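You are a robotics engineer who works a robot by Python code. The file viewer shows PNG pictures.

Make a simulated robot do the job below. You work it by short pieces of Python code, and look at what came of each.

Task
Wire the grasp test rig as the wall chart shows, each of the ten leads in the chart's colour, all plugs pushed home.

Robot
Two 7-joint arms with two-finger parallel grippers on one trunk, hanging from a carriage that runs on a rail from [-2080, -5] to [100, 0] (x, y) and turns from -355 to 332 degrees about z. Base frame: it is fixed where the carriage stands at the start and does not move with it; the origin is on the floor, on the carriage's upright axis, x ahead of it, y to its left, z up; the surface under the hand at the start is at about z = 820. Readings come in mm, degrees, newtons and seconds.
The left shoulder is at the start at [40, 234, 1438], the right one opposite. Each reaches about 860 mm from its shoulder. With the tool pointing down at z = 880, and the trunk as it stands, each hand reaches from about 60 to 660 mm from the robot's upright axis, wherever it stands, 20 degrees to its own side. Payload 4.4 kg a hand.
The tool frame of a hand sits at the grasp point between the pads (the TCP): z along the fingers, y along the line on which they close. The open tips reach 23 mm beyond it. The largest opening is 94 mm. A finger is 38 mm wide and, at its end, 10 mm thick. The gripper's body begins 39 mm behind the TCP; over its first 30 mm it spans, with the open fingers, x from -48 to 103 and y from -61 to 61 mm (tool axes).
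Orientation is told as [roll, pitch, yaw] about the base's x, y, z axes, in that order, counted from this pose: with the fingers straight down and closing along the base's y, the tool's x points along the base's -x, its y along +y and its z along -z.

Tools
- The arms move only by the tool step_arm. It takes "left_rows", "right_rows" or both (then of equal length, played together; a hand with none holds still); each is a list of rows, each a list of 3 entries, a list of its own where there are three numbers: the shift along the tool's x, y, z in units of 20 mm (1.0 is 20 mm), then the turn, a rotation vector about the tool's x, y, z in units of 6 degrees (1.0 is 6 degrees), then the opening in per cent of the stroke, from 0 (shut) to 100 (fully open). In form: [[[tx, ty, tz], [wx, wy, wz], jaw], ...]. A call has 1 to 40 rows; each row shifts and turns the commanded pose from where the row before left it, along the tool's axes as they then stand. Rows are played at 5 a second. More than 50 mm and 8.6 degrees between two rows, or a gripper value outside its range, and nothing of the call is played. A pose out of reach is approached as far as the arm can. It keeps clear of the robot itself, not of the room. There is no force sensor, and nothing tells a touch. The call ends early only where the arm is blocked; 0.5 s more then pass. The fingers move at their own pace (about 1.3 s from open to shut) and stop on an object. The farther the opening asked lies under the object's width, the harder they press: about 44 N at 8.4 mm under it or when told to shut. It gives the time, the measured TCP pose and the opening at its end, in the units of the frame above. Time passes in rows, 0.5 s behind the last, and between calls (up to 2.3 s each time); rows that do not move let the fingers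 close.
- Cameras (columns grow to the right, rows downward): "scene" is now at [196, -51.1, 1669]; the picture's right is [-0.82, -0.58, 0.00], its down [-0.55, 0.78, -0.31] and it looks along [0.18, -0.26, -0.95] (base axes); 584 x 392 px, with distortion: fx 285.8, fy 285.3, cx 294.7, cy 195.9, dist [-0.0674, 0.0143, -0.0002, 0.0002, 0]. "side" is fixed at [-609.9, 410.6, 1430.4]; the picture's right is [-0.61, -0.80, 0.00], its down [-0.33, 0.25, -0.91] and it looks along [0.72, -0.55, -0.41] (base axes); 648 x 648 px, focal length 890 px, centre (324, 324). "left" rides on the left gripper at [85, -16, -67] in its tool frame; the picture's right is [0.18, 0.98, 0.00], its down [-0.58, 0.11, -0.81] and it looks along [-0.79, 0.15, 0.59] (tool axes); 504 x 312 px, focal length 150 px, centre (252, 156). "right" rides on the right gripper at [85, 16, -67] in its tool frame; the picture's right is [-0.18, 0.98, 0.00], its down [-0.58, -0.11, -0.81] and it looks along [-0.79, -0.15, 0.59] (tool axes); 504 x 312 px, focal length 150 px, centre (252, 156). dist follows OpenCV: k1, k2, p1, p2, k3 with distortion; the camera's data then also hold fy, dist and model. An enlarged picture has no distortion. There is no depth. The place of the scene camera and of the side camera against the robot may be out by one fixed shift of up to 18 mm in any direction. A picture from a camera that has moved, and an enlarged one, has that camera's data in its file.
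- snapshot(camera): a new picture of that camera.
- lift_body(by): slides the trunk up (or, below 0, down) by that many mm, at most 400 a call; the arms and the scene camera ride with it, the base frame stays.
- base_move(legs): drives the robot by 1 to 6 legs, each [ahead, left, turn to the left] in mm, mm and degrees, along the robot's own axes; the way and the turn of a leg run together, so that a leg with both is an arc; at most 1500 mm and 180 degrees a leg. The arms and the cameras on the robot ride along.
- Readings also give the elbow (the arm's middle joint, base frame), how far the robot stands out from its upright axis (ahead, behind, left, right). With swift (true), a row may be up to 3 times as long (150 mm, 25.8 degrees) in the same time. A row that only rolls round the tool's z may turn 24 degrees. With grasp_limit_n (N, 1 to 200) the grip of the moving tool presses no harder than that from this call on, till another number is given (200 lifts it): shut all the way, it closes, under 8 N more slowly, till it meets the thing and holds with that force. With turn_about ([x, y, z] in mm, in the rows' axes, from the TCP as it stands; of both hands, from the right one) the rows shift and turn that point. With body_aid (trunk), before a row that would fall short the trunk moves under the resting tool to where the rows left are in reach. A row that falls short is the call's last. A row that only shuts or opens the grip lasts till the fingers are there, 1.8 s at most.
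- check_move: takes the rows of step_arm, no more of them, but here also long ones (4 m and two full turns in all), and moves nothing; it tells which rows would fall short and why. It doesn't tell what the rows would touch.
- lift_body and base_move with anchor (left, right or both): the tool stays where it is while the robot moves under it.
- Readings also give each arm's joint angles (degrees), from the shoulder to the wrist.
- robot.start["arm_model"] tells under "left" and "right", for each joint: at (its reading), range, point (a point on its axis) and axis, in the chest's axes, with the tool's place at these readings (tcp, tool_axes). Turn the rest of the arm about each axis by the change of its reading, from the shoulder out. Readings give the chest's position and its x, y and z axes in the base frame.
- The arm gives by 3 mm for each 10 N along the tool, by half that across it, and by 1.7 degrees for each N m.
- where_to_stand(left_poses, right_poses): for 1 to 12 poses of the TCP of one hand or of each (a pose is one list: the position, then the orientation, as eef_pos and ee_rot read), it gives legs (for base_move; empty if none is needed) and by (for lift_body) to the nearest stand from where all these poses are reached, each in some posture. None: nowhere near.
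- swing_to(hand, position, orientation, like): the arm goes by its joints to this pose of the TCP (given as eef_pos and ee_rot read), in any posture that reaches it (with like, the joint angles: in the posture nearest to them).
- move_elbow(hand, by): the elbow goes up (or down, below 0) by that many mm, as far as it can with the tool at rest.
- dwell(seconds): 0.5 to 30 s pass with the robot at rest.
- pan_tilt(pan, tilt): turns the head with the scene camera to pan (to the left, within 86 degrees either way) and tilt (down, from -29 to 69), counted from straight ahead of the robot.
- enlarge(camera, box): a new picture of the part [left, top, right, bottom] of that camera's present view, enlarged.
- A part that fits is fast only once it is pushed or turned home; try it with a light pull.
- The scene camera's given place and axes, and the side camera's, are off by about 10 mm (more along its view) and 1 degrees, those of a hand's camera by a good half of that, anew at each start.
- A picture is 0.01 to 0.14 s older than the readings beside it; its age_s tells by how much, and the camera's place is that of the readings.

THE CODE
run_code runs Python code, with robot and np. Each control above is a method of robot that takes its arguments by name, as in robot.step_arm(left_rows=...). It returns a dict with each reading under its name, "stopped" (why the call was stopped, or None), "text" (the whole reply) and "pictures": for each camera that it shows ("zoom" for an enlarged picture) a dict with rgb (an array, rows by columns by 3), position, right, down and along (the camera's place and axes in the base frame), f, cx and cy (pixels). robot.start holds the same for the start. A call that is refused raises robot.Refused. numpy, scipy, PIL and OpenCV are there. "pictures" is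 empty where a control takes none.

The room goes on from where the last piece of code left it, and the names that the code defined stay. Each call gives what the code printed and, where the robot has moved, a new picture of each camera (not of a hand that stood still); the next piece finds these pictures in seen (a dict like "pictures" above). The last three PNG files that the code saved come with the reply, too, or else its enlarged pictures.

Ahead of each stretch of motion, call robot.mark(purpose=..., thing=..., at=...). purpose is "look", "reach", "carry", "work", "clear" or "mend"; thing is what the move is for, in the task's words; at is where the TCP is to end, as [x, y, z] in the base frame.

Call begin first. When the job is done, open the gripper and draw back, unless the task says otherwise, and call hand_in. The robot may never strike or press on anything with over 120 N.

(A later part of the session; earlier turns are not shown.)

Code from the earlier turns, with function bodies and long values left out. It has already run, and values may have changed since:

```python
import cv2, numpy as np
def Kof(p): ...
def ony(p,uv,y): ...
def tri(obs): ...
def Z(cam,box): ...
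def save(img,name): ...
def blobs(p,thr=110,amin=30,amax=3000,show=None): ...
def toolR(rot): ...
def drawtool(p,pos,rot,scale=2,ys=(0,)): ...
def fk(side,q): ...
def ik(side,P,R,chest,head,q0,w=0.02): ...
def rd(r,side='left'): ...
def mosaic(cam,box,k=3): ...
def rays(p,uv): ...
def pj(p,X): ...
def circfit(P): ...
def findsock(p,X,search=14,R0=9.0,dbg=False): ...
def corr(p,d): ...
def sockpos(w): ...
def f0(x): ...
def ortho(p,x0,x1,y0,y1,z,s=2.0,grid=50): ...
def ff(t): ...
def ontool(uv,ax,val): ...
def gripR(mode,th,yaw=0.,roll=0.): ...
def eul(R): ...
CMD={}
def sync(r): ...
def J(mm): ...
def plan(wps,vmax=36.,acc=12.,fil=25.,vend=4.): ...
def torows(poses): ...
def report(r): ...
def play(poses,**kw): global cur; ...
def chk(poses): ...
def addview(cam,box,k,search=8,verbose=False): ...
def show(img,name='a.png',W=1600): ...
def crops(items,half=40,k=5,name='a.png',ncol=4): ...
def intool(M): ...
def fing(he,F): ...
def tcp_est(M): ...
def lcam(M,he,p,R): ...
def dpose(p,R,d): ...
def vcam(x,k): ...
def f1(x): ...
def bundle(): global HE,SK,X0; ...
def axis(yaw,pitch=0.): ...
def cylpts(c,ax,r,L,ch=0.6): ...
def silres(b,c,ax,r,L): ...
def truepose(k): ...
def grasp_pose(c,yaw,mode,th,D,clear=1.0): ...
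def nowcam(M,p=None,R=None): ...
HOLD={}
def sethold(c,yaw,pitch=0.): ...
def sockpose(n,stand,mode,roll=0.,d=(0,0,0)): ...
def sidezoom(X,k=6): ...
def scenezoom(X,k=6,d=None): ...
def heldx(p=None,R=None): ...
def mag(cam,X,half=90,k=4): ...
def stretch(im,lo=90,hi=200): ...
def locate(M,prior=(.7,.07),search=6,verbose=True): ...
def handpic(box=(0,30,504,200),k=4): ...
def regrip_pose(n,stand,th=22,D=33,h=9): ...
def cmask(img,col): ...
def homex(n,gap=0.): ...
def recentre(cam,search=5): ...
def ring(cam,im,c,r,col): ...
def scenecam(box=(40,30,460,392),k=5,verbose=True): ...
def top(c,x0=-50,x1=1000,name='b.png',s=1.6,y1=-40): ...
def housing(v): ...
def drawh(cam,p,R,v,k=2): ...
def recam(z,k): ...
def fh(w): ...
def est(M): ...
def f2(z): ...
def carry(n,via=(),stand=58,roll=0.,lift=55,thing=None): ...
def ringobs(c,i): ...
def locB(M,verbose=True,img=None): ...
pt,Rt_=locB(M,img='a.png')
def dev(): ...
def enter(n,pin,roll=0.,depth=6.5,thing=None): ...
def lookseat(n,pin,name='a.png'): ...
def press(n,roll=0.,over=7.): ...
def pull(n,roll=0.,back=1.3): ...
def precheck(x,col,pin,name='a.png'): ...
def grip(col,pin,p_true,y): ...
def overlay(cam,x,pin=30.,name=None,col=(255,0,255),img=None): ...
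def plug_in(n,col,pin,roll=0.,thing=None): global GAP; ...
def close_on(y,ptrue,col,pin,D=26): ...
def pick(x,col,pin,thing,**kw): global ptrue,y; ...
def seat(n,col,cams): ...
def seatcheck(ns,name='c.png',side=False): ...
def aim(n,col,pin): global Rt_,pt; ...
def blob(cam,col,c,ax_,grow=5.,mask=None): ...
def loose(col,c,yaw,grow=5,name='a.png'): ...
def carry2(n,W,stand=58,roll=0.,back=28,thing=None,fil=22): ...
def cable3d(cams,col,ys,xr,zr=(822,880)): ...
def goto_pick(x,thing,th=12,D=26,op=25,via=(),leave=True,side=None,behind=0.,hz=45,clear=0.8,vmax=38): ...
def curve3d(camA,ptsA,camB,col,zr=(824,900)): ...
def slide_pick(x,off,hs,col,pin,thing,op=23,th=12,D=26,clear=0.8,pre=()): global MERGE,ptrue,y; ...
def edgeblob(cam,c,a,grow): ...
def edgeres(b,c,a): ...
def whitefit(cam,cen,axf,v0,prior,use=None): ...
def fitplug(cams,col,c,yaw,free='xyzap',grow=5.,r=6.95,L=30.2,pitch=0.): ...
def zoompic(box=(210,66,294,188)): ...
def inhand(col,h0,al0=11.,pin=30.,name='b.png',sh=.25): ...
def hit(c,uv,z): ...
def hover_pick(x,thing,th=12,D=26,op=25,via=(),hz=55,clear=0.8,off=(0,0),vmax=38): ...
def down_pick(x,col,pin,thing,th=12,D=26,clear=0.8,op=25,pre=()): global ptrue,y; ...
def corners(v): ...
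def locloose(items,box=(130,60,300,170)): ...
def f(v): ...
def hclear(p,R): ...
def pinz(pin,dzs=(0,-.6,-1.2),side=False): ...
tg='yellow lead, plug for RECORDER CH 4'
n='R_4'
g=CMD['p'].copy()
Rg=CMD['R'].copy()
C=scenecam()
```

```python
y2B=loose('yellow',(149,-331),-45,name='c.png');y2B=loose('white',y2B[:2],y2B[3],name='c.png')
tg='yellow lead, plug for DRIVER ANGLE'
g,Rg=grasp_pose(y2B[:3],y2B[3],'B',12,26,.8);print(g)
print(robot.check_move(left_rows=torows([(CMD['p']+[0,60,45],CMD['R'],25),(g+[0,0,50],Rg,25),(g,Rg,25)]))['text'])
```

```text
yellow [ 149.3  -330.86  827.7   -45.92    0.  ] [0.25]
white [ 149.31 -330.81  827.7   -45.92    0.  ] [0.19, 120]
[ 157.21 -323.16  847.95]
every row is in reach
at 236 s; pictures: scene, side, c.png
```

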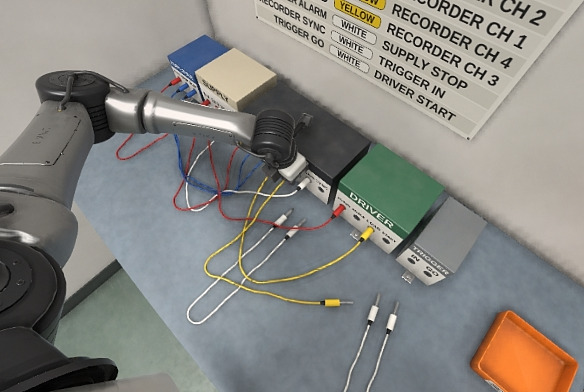

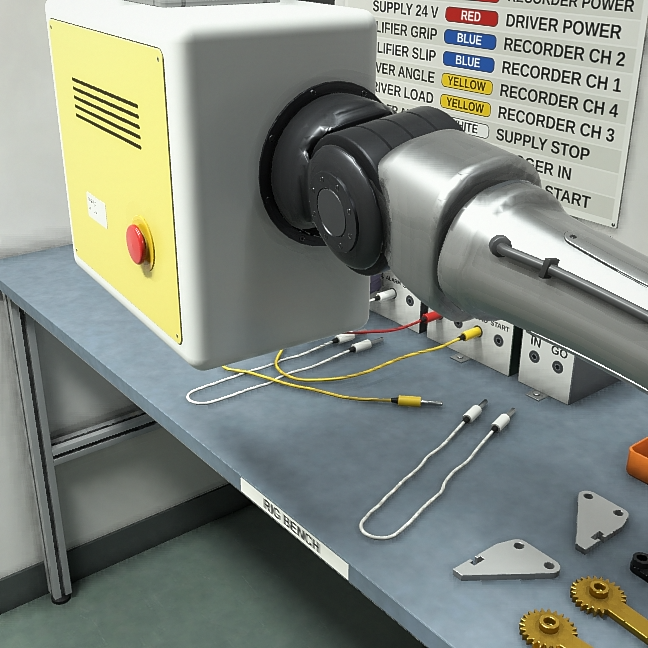

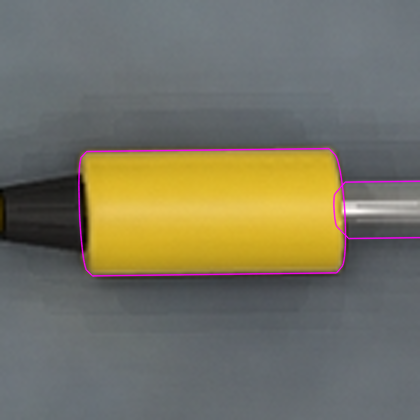

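```python
print(pick(y2B,'white',30,tg,via=[(280,-360,930)],op=26))
seatcheck(['R_4','R_3','R_ALARM','D_PWR'])
```

```text
t 240.8 stop None cmd [ 157.21 -323.16  847.95] meas-cmd [ 0.29  0.66 -1.35] fk-cmd [ 0.83  0.09 -1.02] dR [-0.   -0.14  0.34] gap 26.1 
   q [  43.7   37.3  -86.2  128.5 -143.    85.    48.3] elbow [ 508.4 -297.1 1008.8] chest z 1237.9
["left joints allow a turn about the tool's z of: [270.0, -160.0]"]
plug seen at [ 150.03 -330.11  827.7   -46.29    0.  ] [0.12, 111] tool frame [ 6.94  0.16 20.92] TCP z over plug 19.02
t 241.8 stop None cmd [ 157.21 -323.16  847.95] meas-cmd [ 0.29  0.66 -1.35] fk-cmd [ 0.7   0.19 -1.13] dR [-0.   -0.14  0.34] gap 11.9 
   q [  43.7   37.3  -86.2  128.5 -143.    85.    48.3] elbow [ 508.4 -297.1 1008.8] chest z 1237.8
["left joints allow a turn about the tool's z of: [270.0, -160.0]"]
in hand: ahead, below, side [11.44 18.99 -0.11] (expected below 19.01 ) fit [0.15, 63]
True
{'R_4': [(-0.08, 0.62)], 'R_3': [(0.1, 0.61)], 'R_ALARM': [(-0.81, 0.58)], 'D_PWR': [(-0.82, 0.18)]}
at 242 s; pictures: scene, left, side, a.png, b.png, c.png
```

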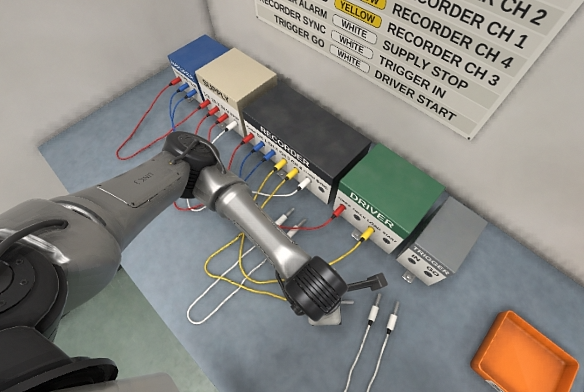

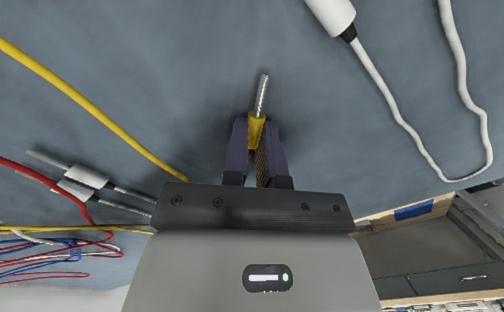

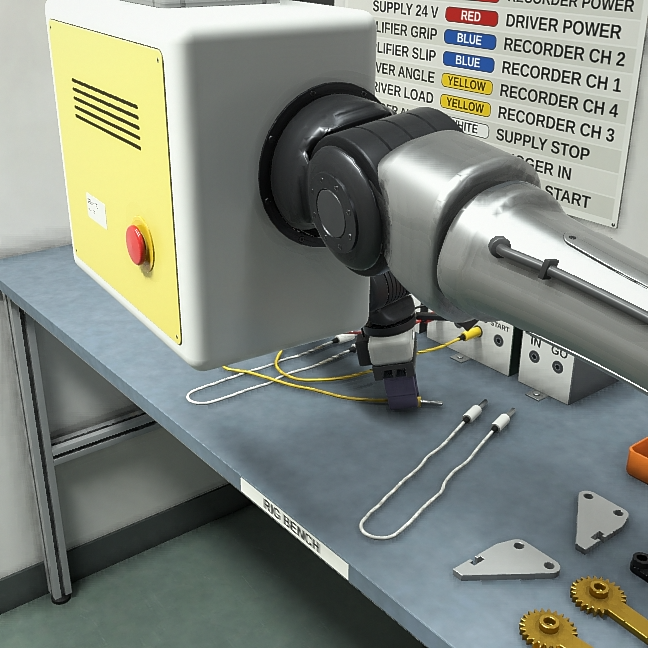

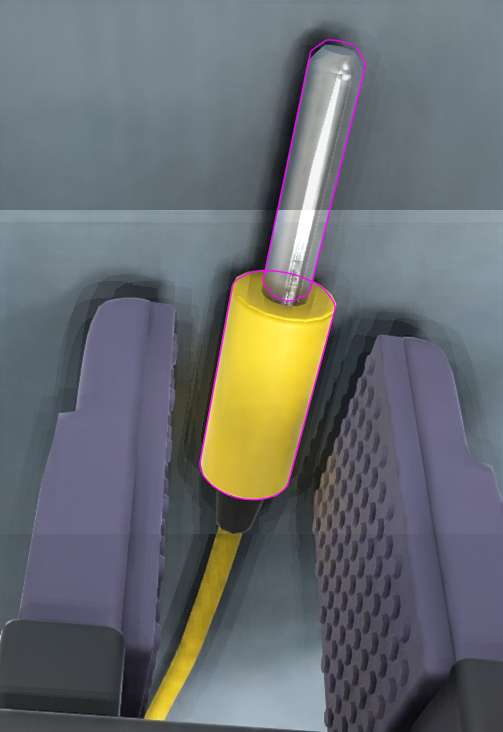

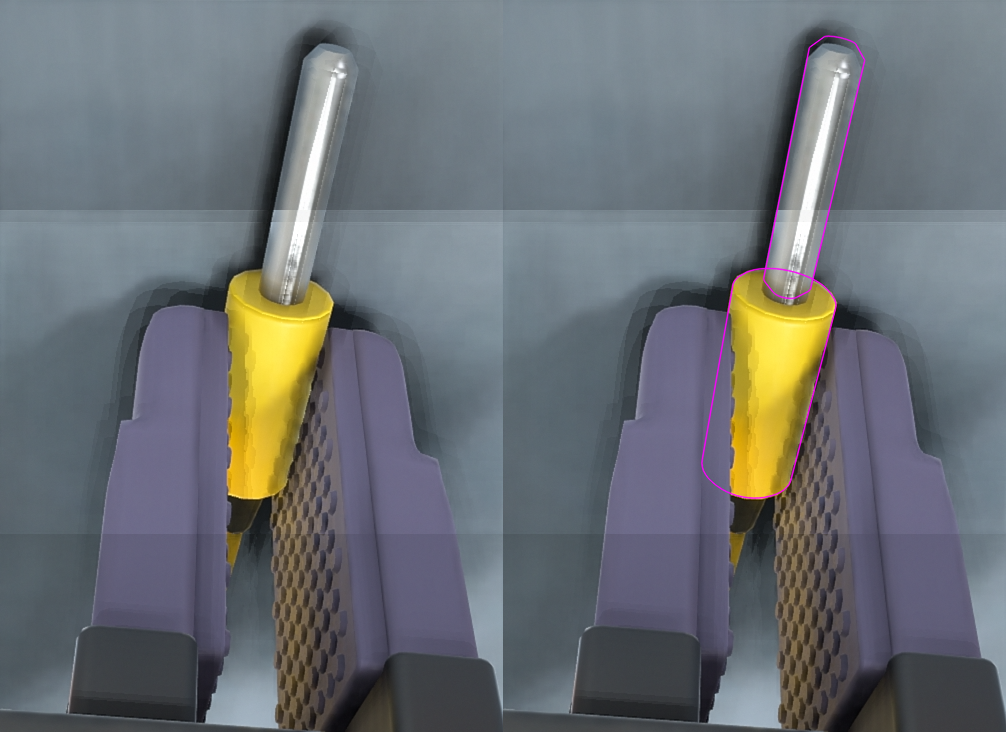

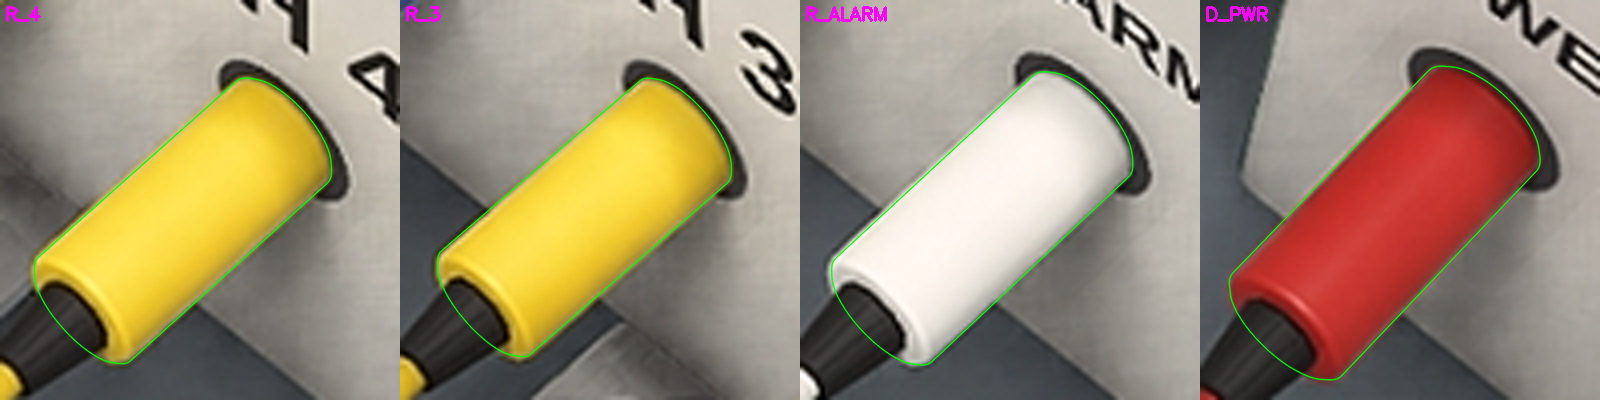

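```python
n='D_ANGLE';g=CMD['p'].copy();Rg=CMD['R'].copy()
carry2(n,[(g+[4,-4,62],gripR('B',12,-34),18),((226,-380,918),None,26)],back=10,thing=tg,fil=22)
C=scenecam();top(C)
aim(n,'white',30)
```

```text
t 245.2 stop None cmd [ 226.31 -414.99  889.69] meas-cmd [-0.21 -1.41 -0.49] fk-cmd [-1.16 -0.38 -1.7 ] dR [-0.2 -0.   0.2] gap 11.9 
   q [  43.2   42.8  -70.2  124.  -137.3   93.4   77.7] elbow [ 538.3 -289.5 1031.5] chest z 1237.8
["left joints allow a turn about the tool's z of: [290.0, -130.0]"]
scene 13 [-0.35 -0.08  0.9  -0.   -0.03  0.01]
locB ['D_ANGLE', 'D_START', 'T_IN'] ['D_LOAD'] true-cmd [ 0.28 -0.53 -0.88] [-0.21  0.    0.18] true-read [ 0.5  -0.13  0.12] +- [0.07 0.04 0.17] res [-0.2  0.1  0.   0.   0.1 -0.2  0.3  0.1]
in hand: ahead, below, side [11.5  18.98 -0.13] (expected below 18.99 ) fit [0.14, 63]
recentre 0
at 245 s; pictures: scene, left, side, b.png, a.png, c.png
```

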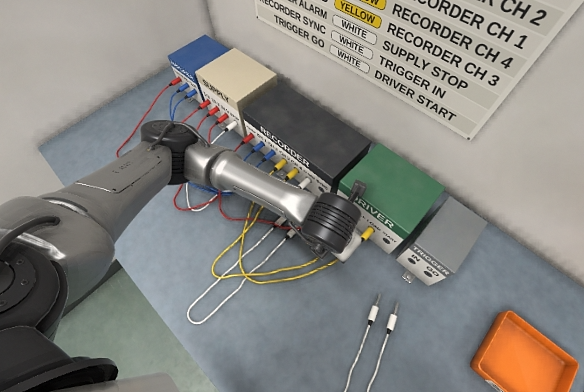

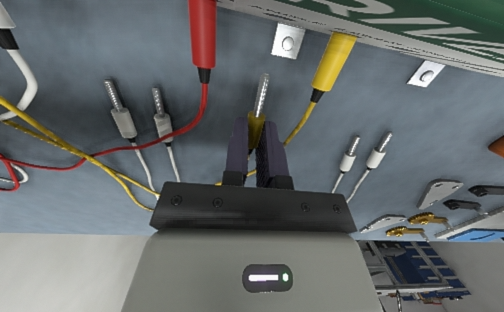

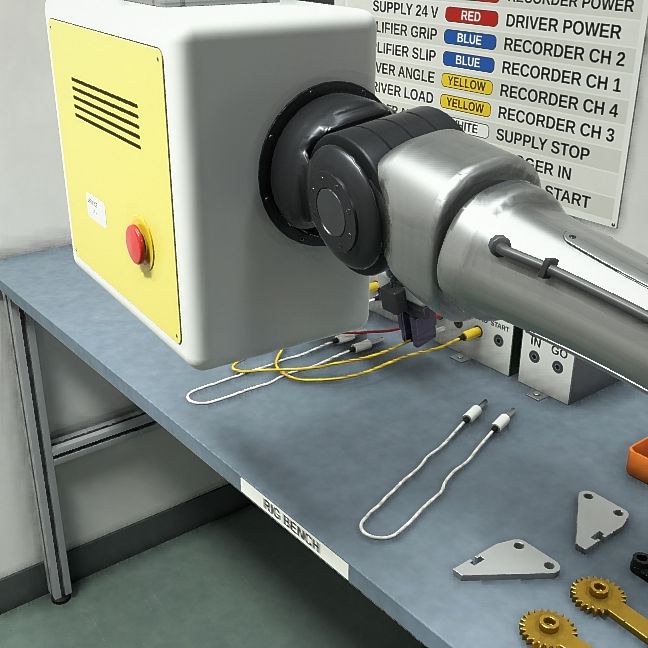

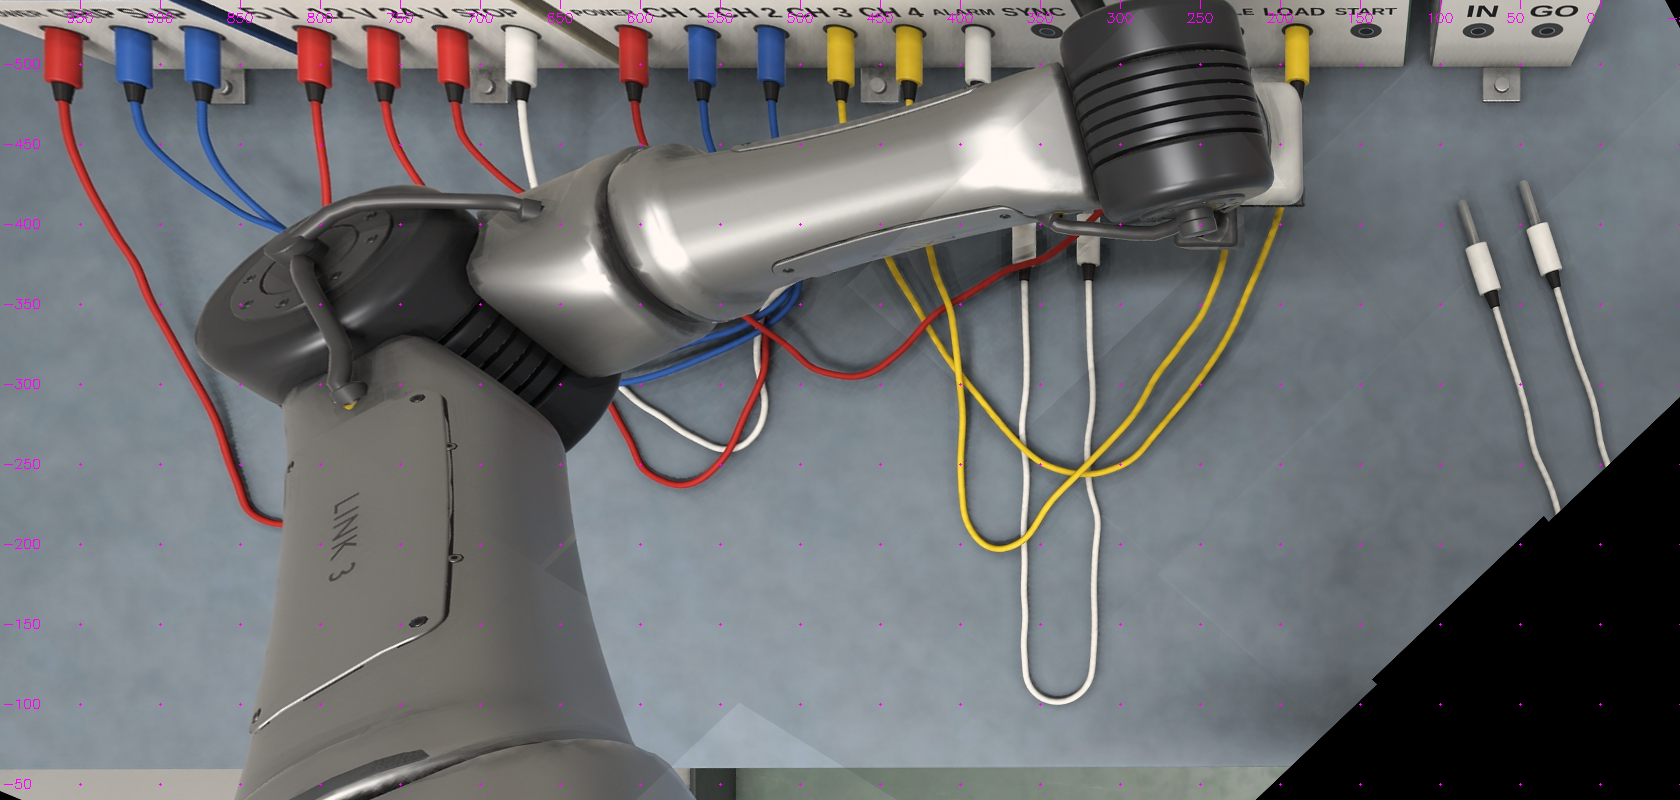

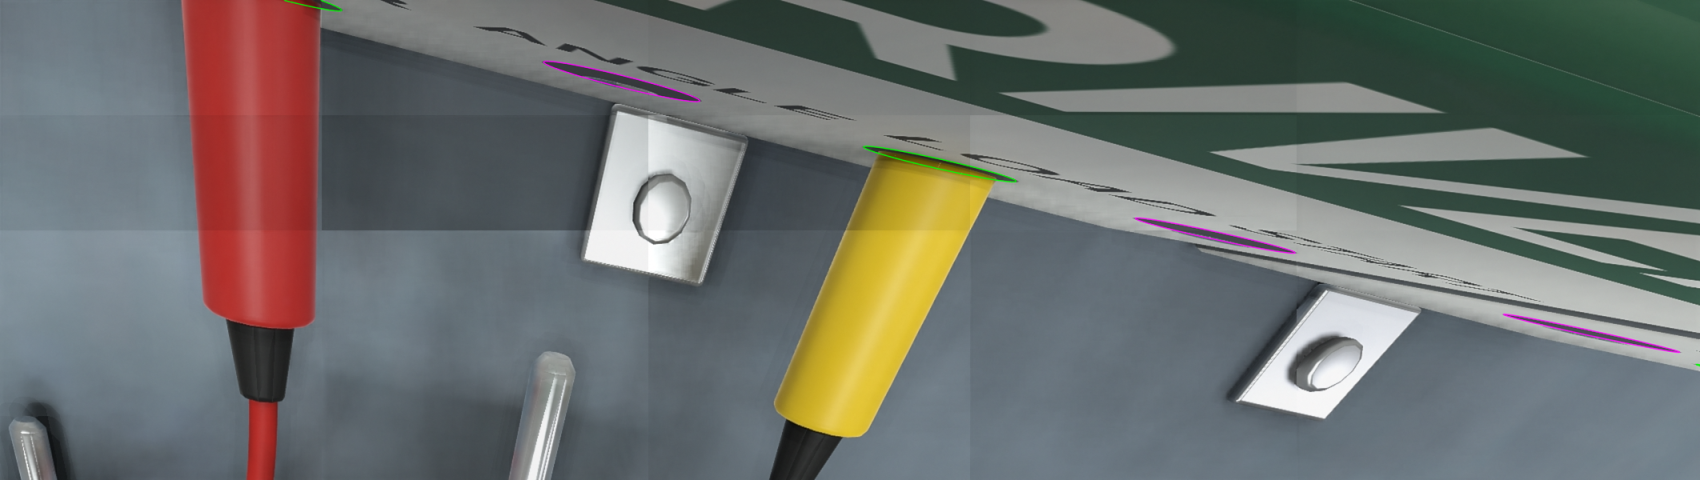

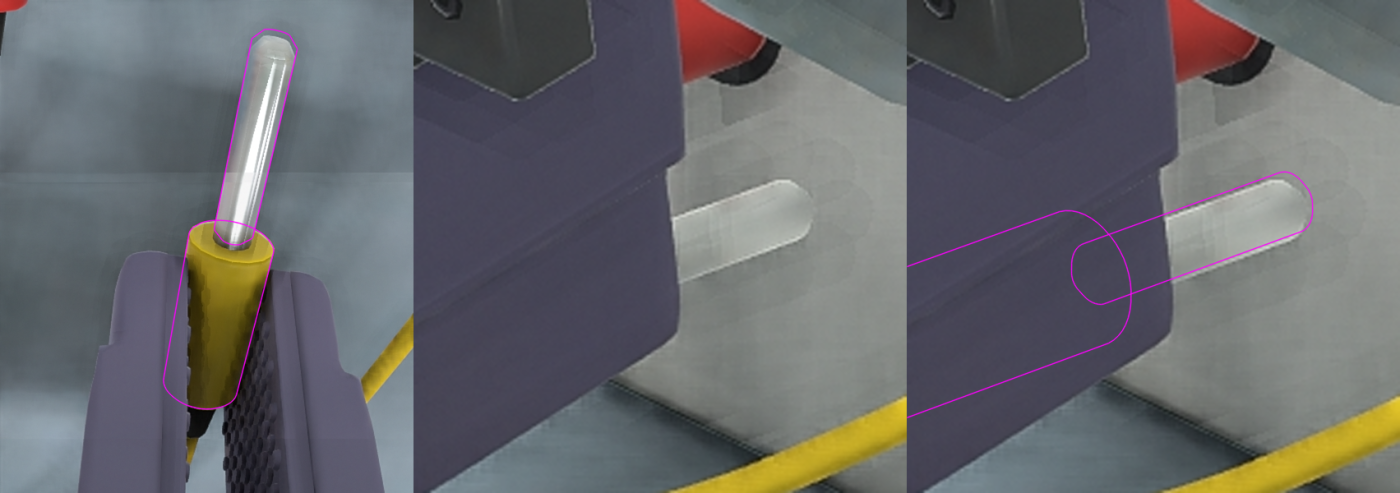

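```python
HOLD['c']=HOLD['c']+Rt_.T@np.array([0,0,-.3])
print(plug_in(n,'yellow',30,thing=tg))
C=scenecam();top(C)
w3A=loose('white',(73.5,-373),15.5,name='c.png');w3B=loose('white',(35,-385),15.5,name=None)
```

```text
t 246.9 stop None cmd [ 226.35 -449.43  889.98] meas-cmd [-1.05  0.73 -0.58] fk-cmd [-0.95  1.21 -0.85] dR [-0.2 -0.  -0. ] gap 11.9 
   q [  45.2   41.6  -69.   118.6 -135.3   91.9   73.8] elbow [ 533.6 -298.4 1034.2] chest z 1237.8
["left joints allow a turn about the tool's z of: [280.0, -130.0]"]
give [-0.06  1.17 -0.43]
t 248.6 stop None cmd [ 226.41 -479.93  889.98] meas-cmd [ 0.39  6.53 -0.48] fk-cmd [-0.18  5.54 -0.77] dR [0.7  0.1  0.08] gap 12.0 
   q [  47.8   40.4  -69.1  113.2 -132.7   90.3   70.6] elbow [ 524.7 -313.2 1038.7] chest z 1238.2
["left joints allow a turn about the tool's z of: [270.0, -130.0]"]
give [ 0.05  6.45 -0.17] => gap -0.55
recentre 2 [-0.24 -0.18]
t 249.2 stop None cmd [ 226.39 -472.19  889.98] meas-cmd [ 0.41 -1.01 -0.48] fk-cmd [-0.89 -1.09 -0.38] dR [-0.    0.1  -0.02] gap 12.0 
   q [  47.4   40.7  -69.2  114.  -133.4   90.    71. ] elbow [ 522.8 -309.8 1039.5] chest z 1238.4
["left joints allow a turn about the tool's z of: [280.0, -130.0]"]
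moved on pull [-0.1   0.01 -0.49]
True
scene 11 [-0.4  -0.06  0.88 -0.   -0.04  0.02]
white [  73.59 -371.86  827.7    16.08    0.  ] [0.3, 111]
white [  35.49 -384.01  827.7    16.51    0.  ] [0.29, 110]
at 249 s; pictures: scene, left, side, a.png, b.png, c.png
```

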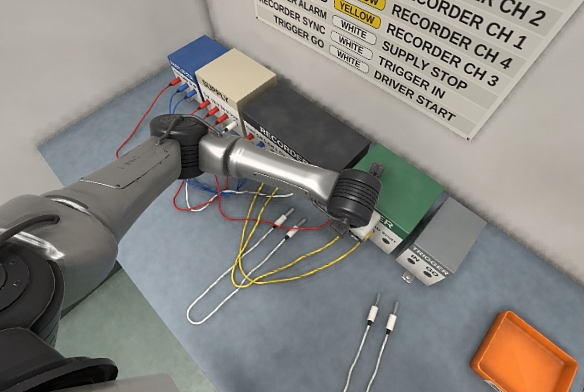

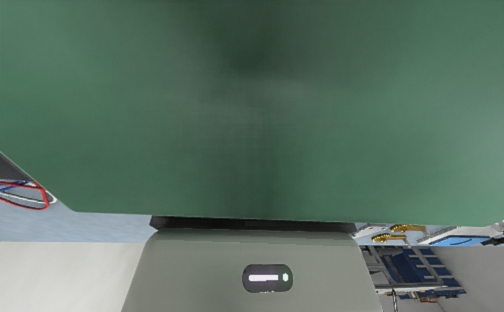

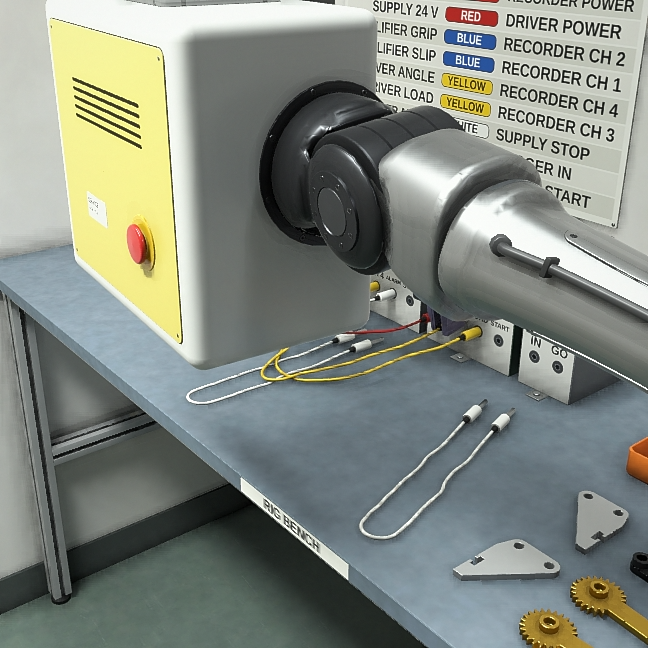

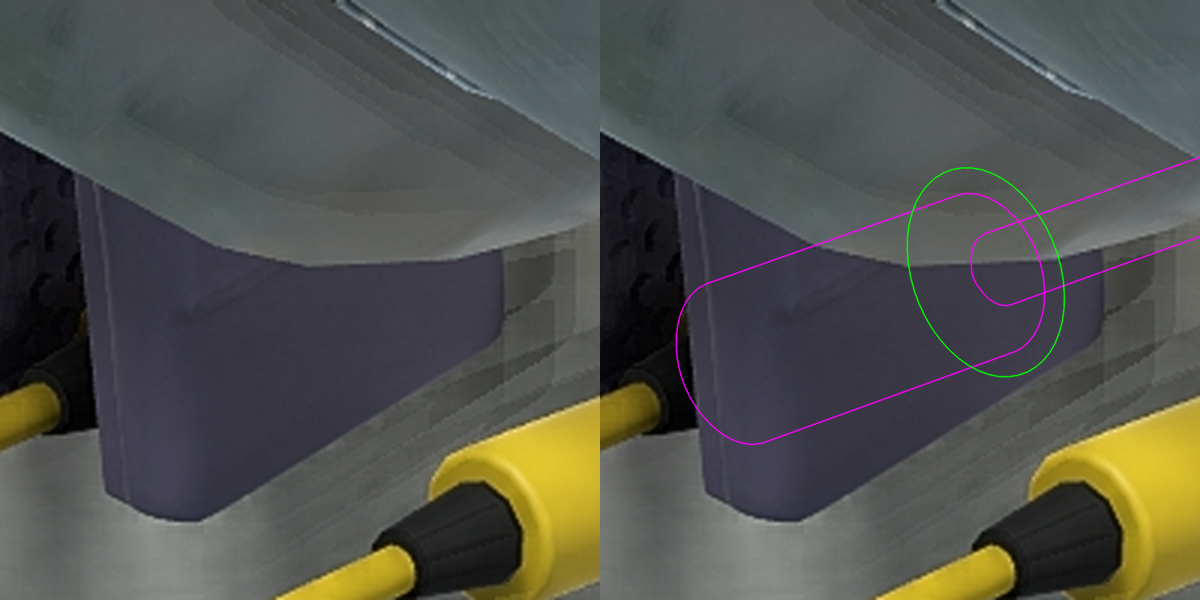

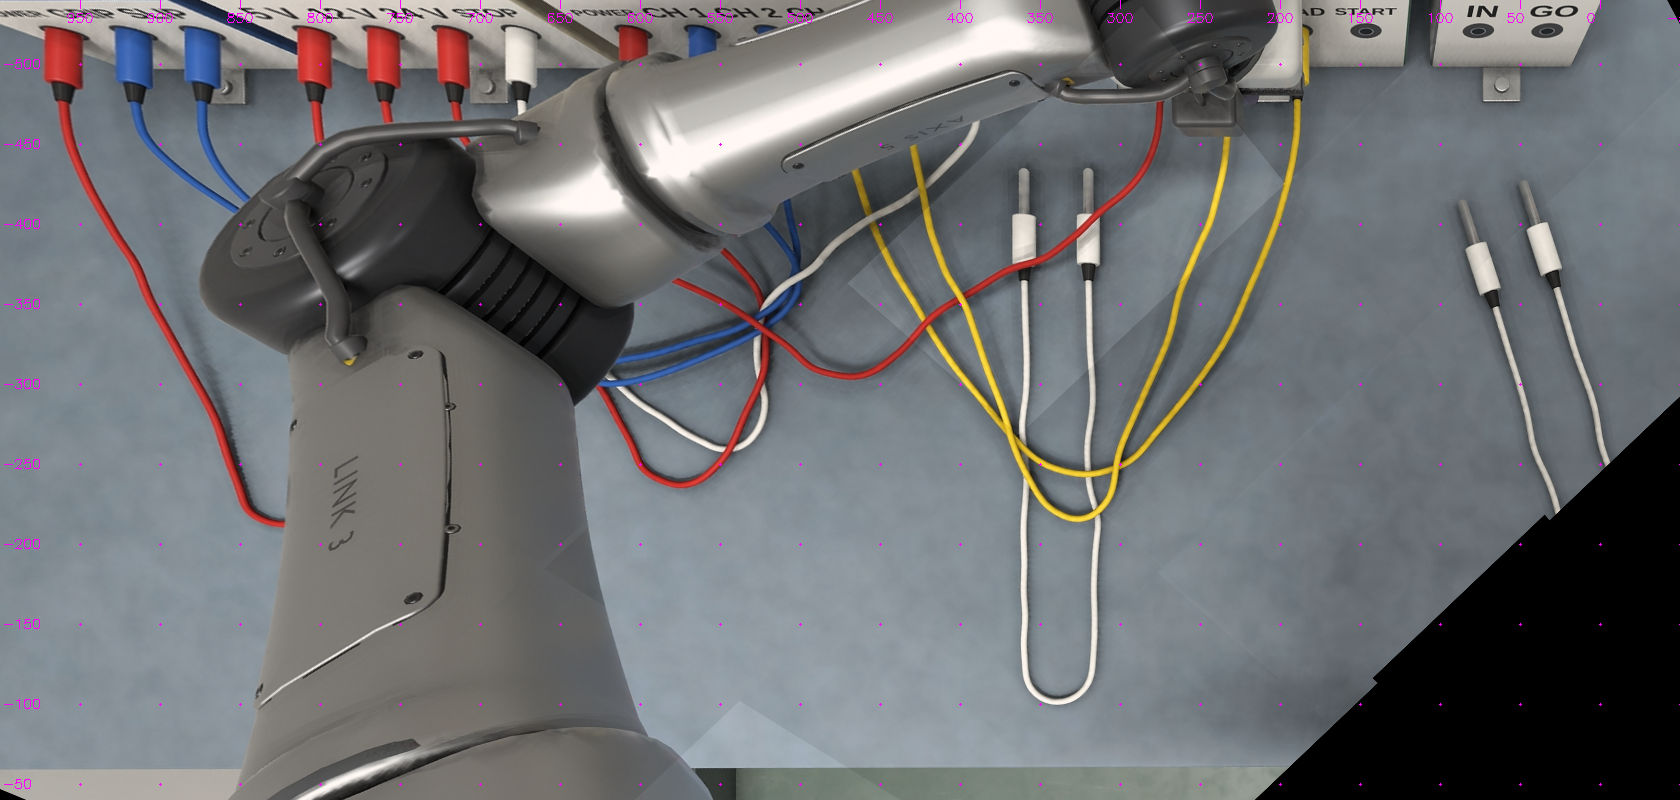

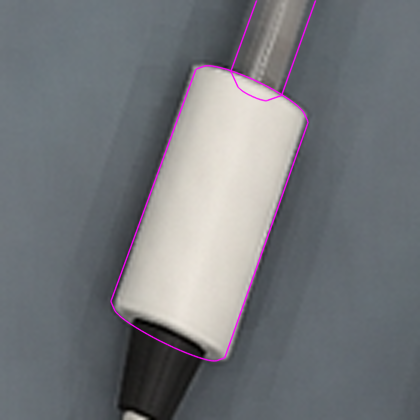

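```python
R0=gripR('B',12,0);gA,RA=grasp_pose(w3A[:3],w3A[3],'B',12,26,.8);gB,RB=grasp_pose(w3B[:3],w3B[3],'B',12,26,.8)
seq=[(CMD['p']+[0,60,45],R0),(gA+[0,0,50],RA),(gA,RA),(gA+[0,0,50],RA),((147,-415,890),R0),((147,-480,890),R0),((147,-415,930),R0),(gB+[0,0,50],RB),(gB,RB),(gB+[0,0,50],RB),((42,-415,890),R0),((42,-480,890),R0),((42,-415,930),R0),((320,-379,900),R0),((82,-415,900),R0),((82,-480,890),R0)]
print(robot.check_move(left_rows=torows([(np.array(p,float),R,25) for p,R in seq]))['text']);print(hclear(gA,RA),hclear(gB,RB))
for j in robot.start['arm_model']['left']['joints'] if 'joints' in robot.start['arm_model']['left'] else robot.start['arm_model']['left']: print(j)
```

```text
every row is in reach
46.2 34.4
at
range
point
axis
slides
tcp
tool_axes
at 249 s; pictures: scene, side
```

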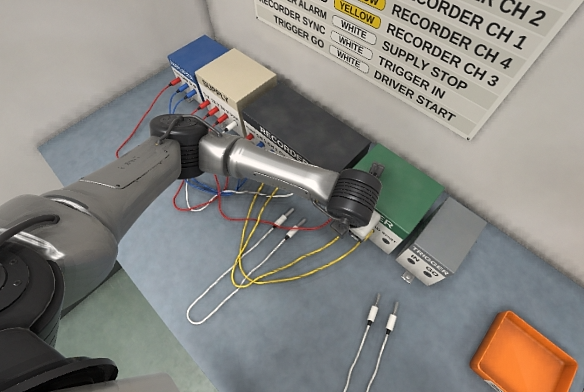

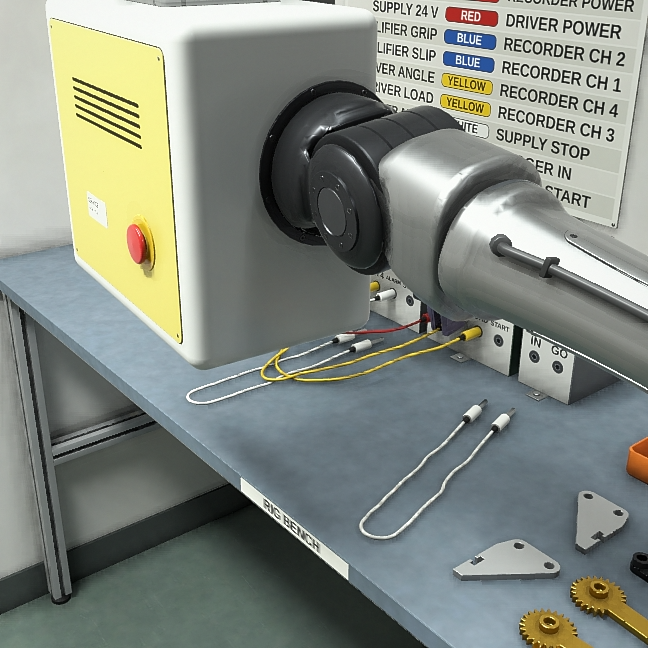

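```python
tg='white lead, plug for DRIVER START'
hover_pick(w3A,tg,hz=30)
C=scenecam();top(C)
```

```text
t 252.9 stop None cmd [  70.55 -361.29  877.95] meas-cmd [-0.15 -1.11 -0.75] fk-cmd [ 0.87  0.07 -0.73] dR [-0.07 -0.12 -0.26] gap 25.1 
   q [  56.1   18.1  -90.9  115.7 -134.8   99.2  116.5] elbow [ 385.4 -370.9 1034.4] chest z 1237.3
["left joints allow a turn about the tool's z of: [320.0, -80.0]"]
scene 11 [-0.4  -0.1   0.85 -0.   -0.03  0.02]
at 253 s; pictures: scene, left, side, b.png
```

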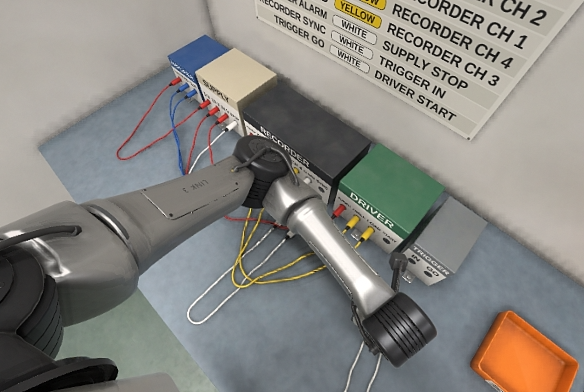

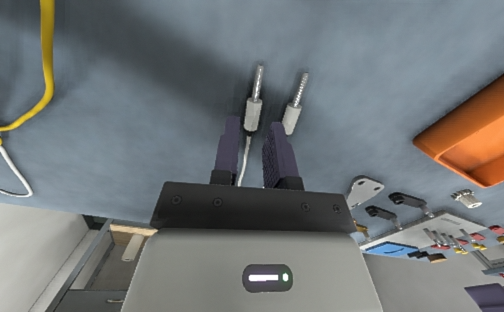

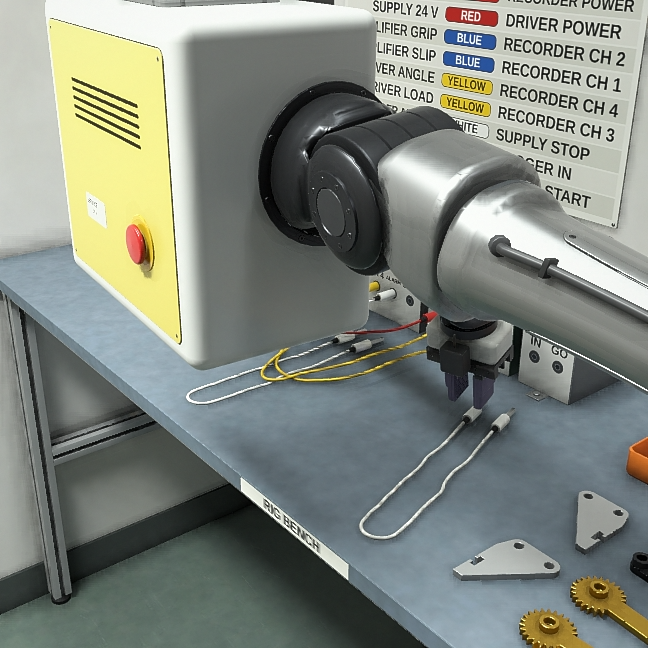

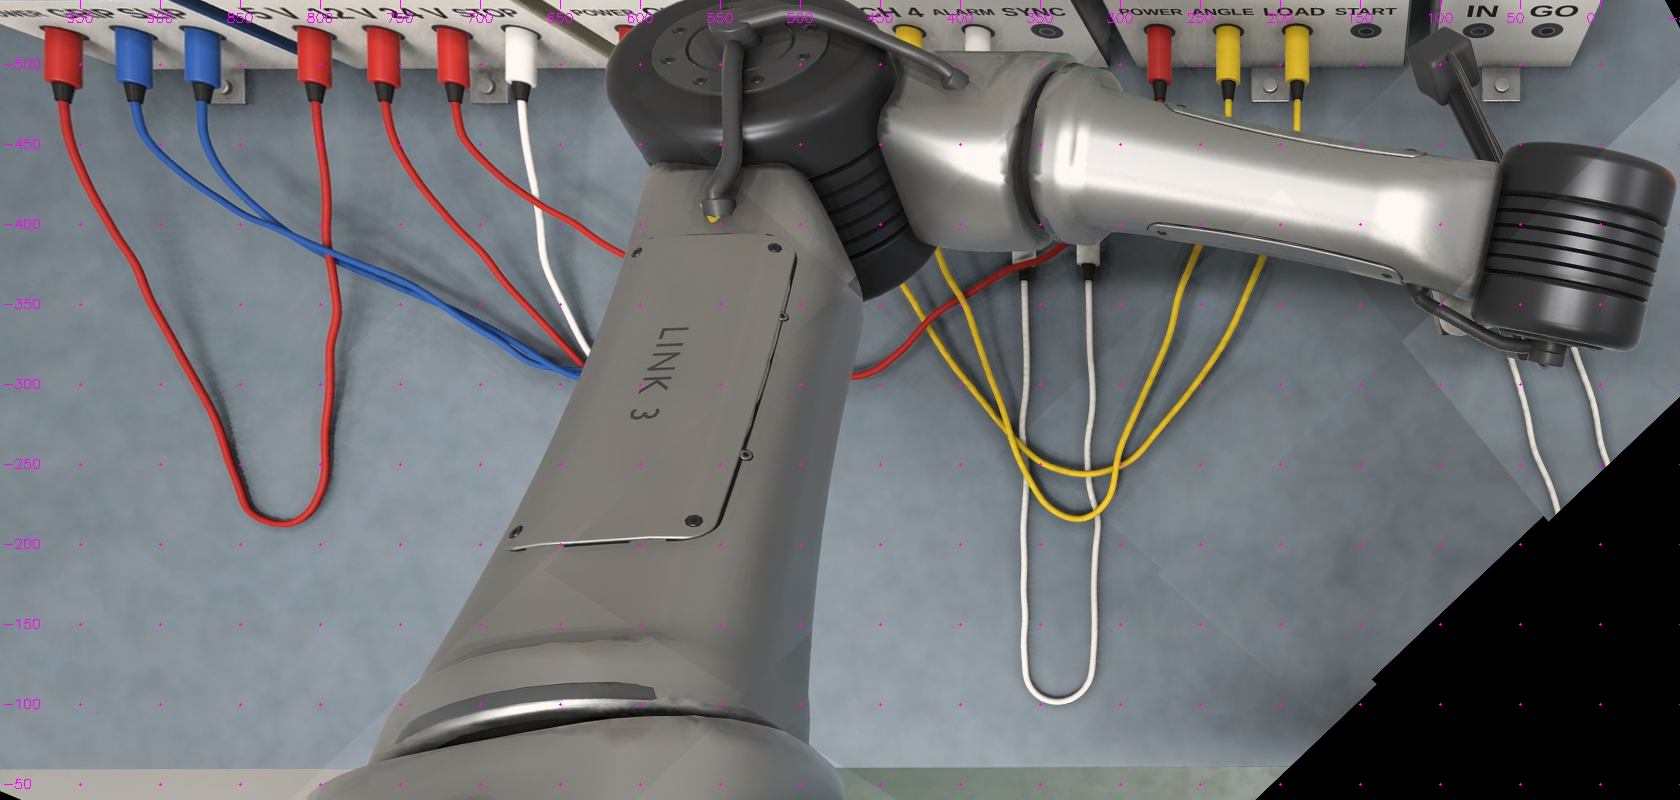

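```python
down_pick(w3A,'white',30,tg,clear=1.3)
```

```text
t 254.1 stop None cmd [  70.55 -361.29  848.45] meas-cmd [-1.05  0.89 -0.95] fk-cmd [ 0.15  0.11 -1.52] dR [-0.07 -0.12 -0.26] gap 25.1 
   q [  53.9   18.   -92.7  112.5 -137.9   96.   115.5] elbow [ 385.5 -361.2 1021. ] chest z 1237.3
["left joints allow a turn about the tool's z of: [320.0, -80.0]"]
plug seen at [  73.59 -372.    827.7    17.59    0.  ] [0.14, 111] tool frame [ 7.27  0.36 21.77] TCP z over plug 19.78
t 255.1 stop None cmd [  70.55 -361.29  848.45] meas-cmd [ 0.35 -0.71 -0.15] fk-cmd [ 0.67  0.94 -1.21] dR [-0.1  -0.03  0.22] gap 12.5 
   q [  53.8   18.   -92.6  112.6 -137.8   96.3  116. ] elbow [ 385.5 -361.2 1021. ] chest z 1237.3
["left joints allow a turn about the tool's z of: [320.0, -80.0]"]
in hand: ahead, below, side [11.98 20.29 -0.22] (expected below 20.3 ) fit [0.09, 62]
at 255 s; pictures: scene, left, side, a.png, b.png
```

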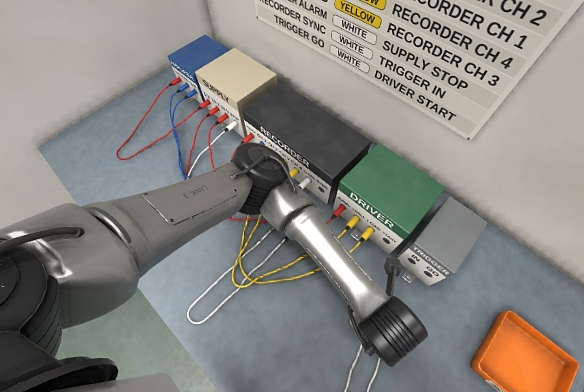

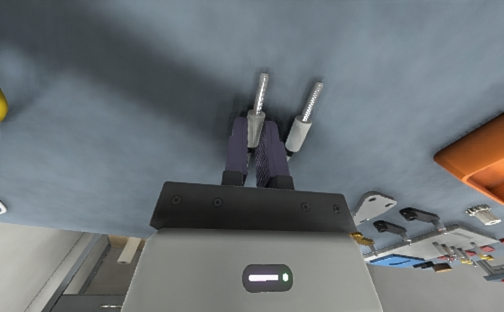

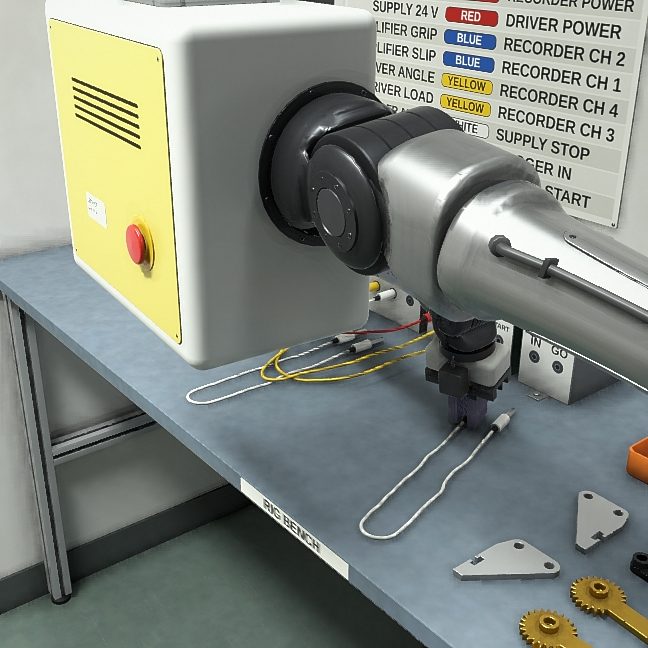

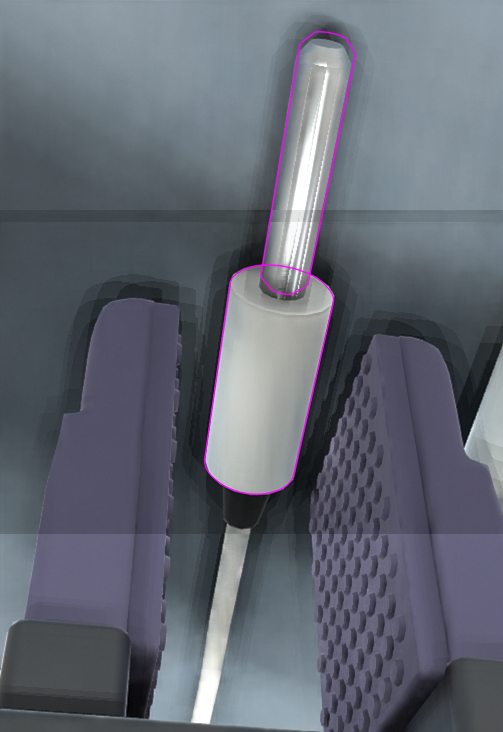

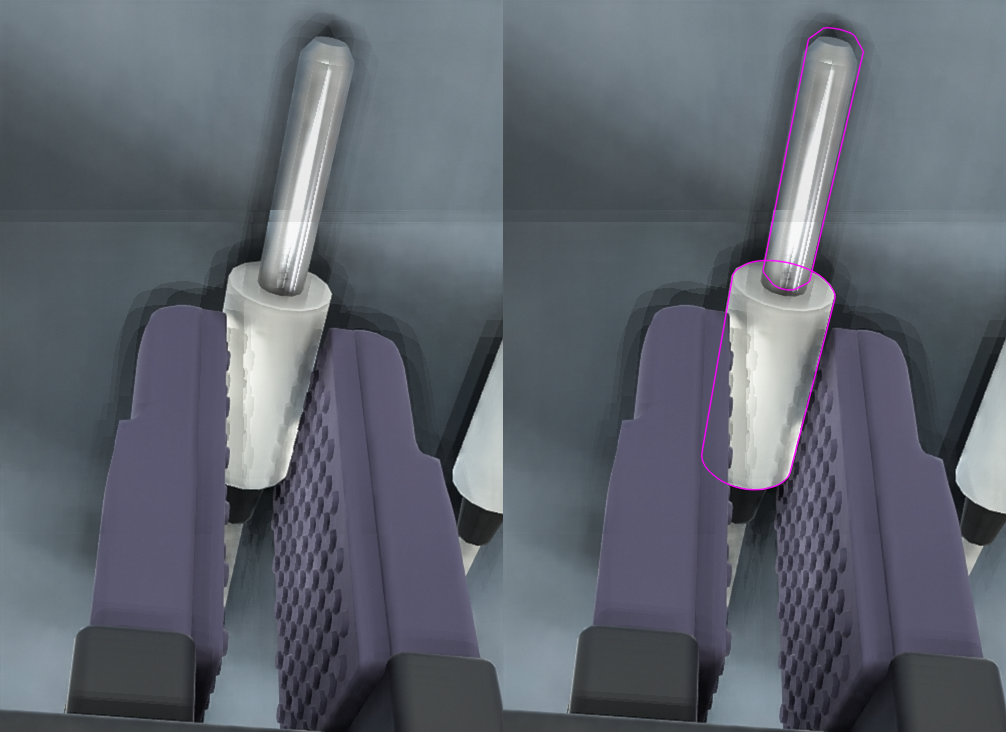

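```python
n='D_START';g=CMD['p'].copy();Rg=CMD['R'].copy()
carry2(n,[(g+[6,-3,34],Rg,16)],back=24,thing=tg,fil=22)
aim(n,'white',30)
```

```text
t 257.5 stop None cmd [ 146.12 -414.6   890.99] meas-cmd [0.78 1.   0.41] fk-cmd [ 0.62  1.06 -0.34] dR [ 0.   -0.1  -0.08] gap 12.5 
   q [  61.6   32.   -91.2  118.8 -130.9   88.3   93.2] elbow [ 473.5 -367.1 1080.7] chest z 1237.7
["left joints allow a turn about the tool's z of: [300.0, -120.0]"]
locB ['D_START', 'T_IN', 'T_GO'] [] true-cmd [0.54 0.53 0.93] [ 0.07 -0.08 -0.08] true-read [-0.22 -0.81  0.73] +- [0.08 0.04 0.18] res [ 0.  -0.1 -0.1  0.   0.2  0.1]
in hand: ahead, below, side [11.97 20.28 -0.2 ] (expected below 20.29 ) fit [0.16, 61]
recentre 1 [-0.42 -0.25]
at 257 s; pictures: scene, left, side, a.png, c.png
```

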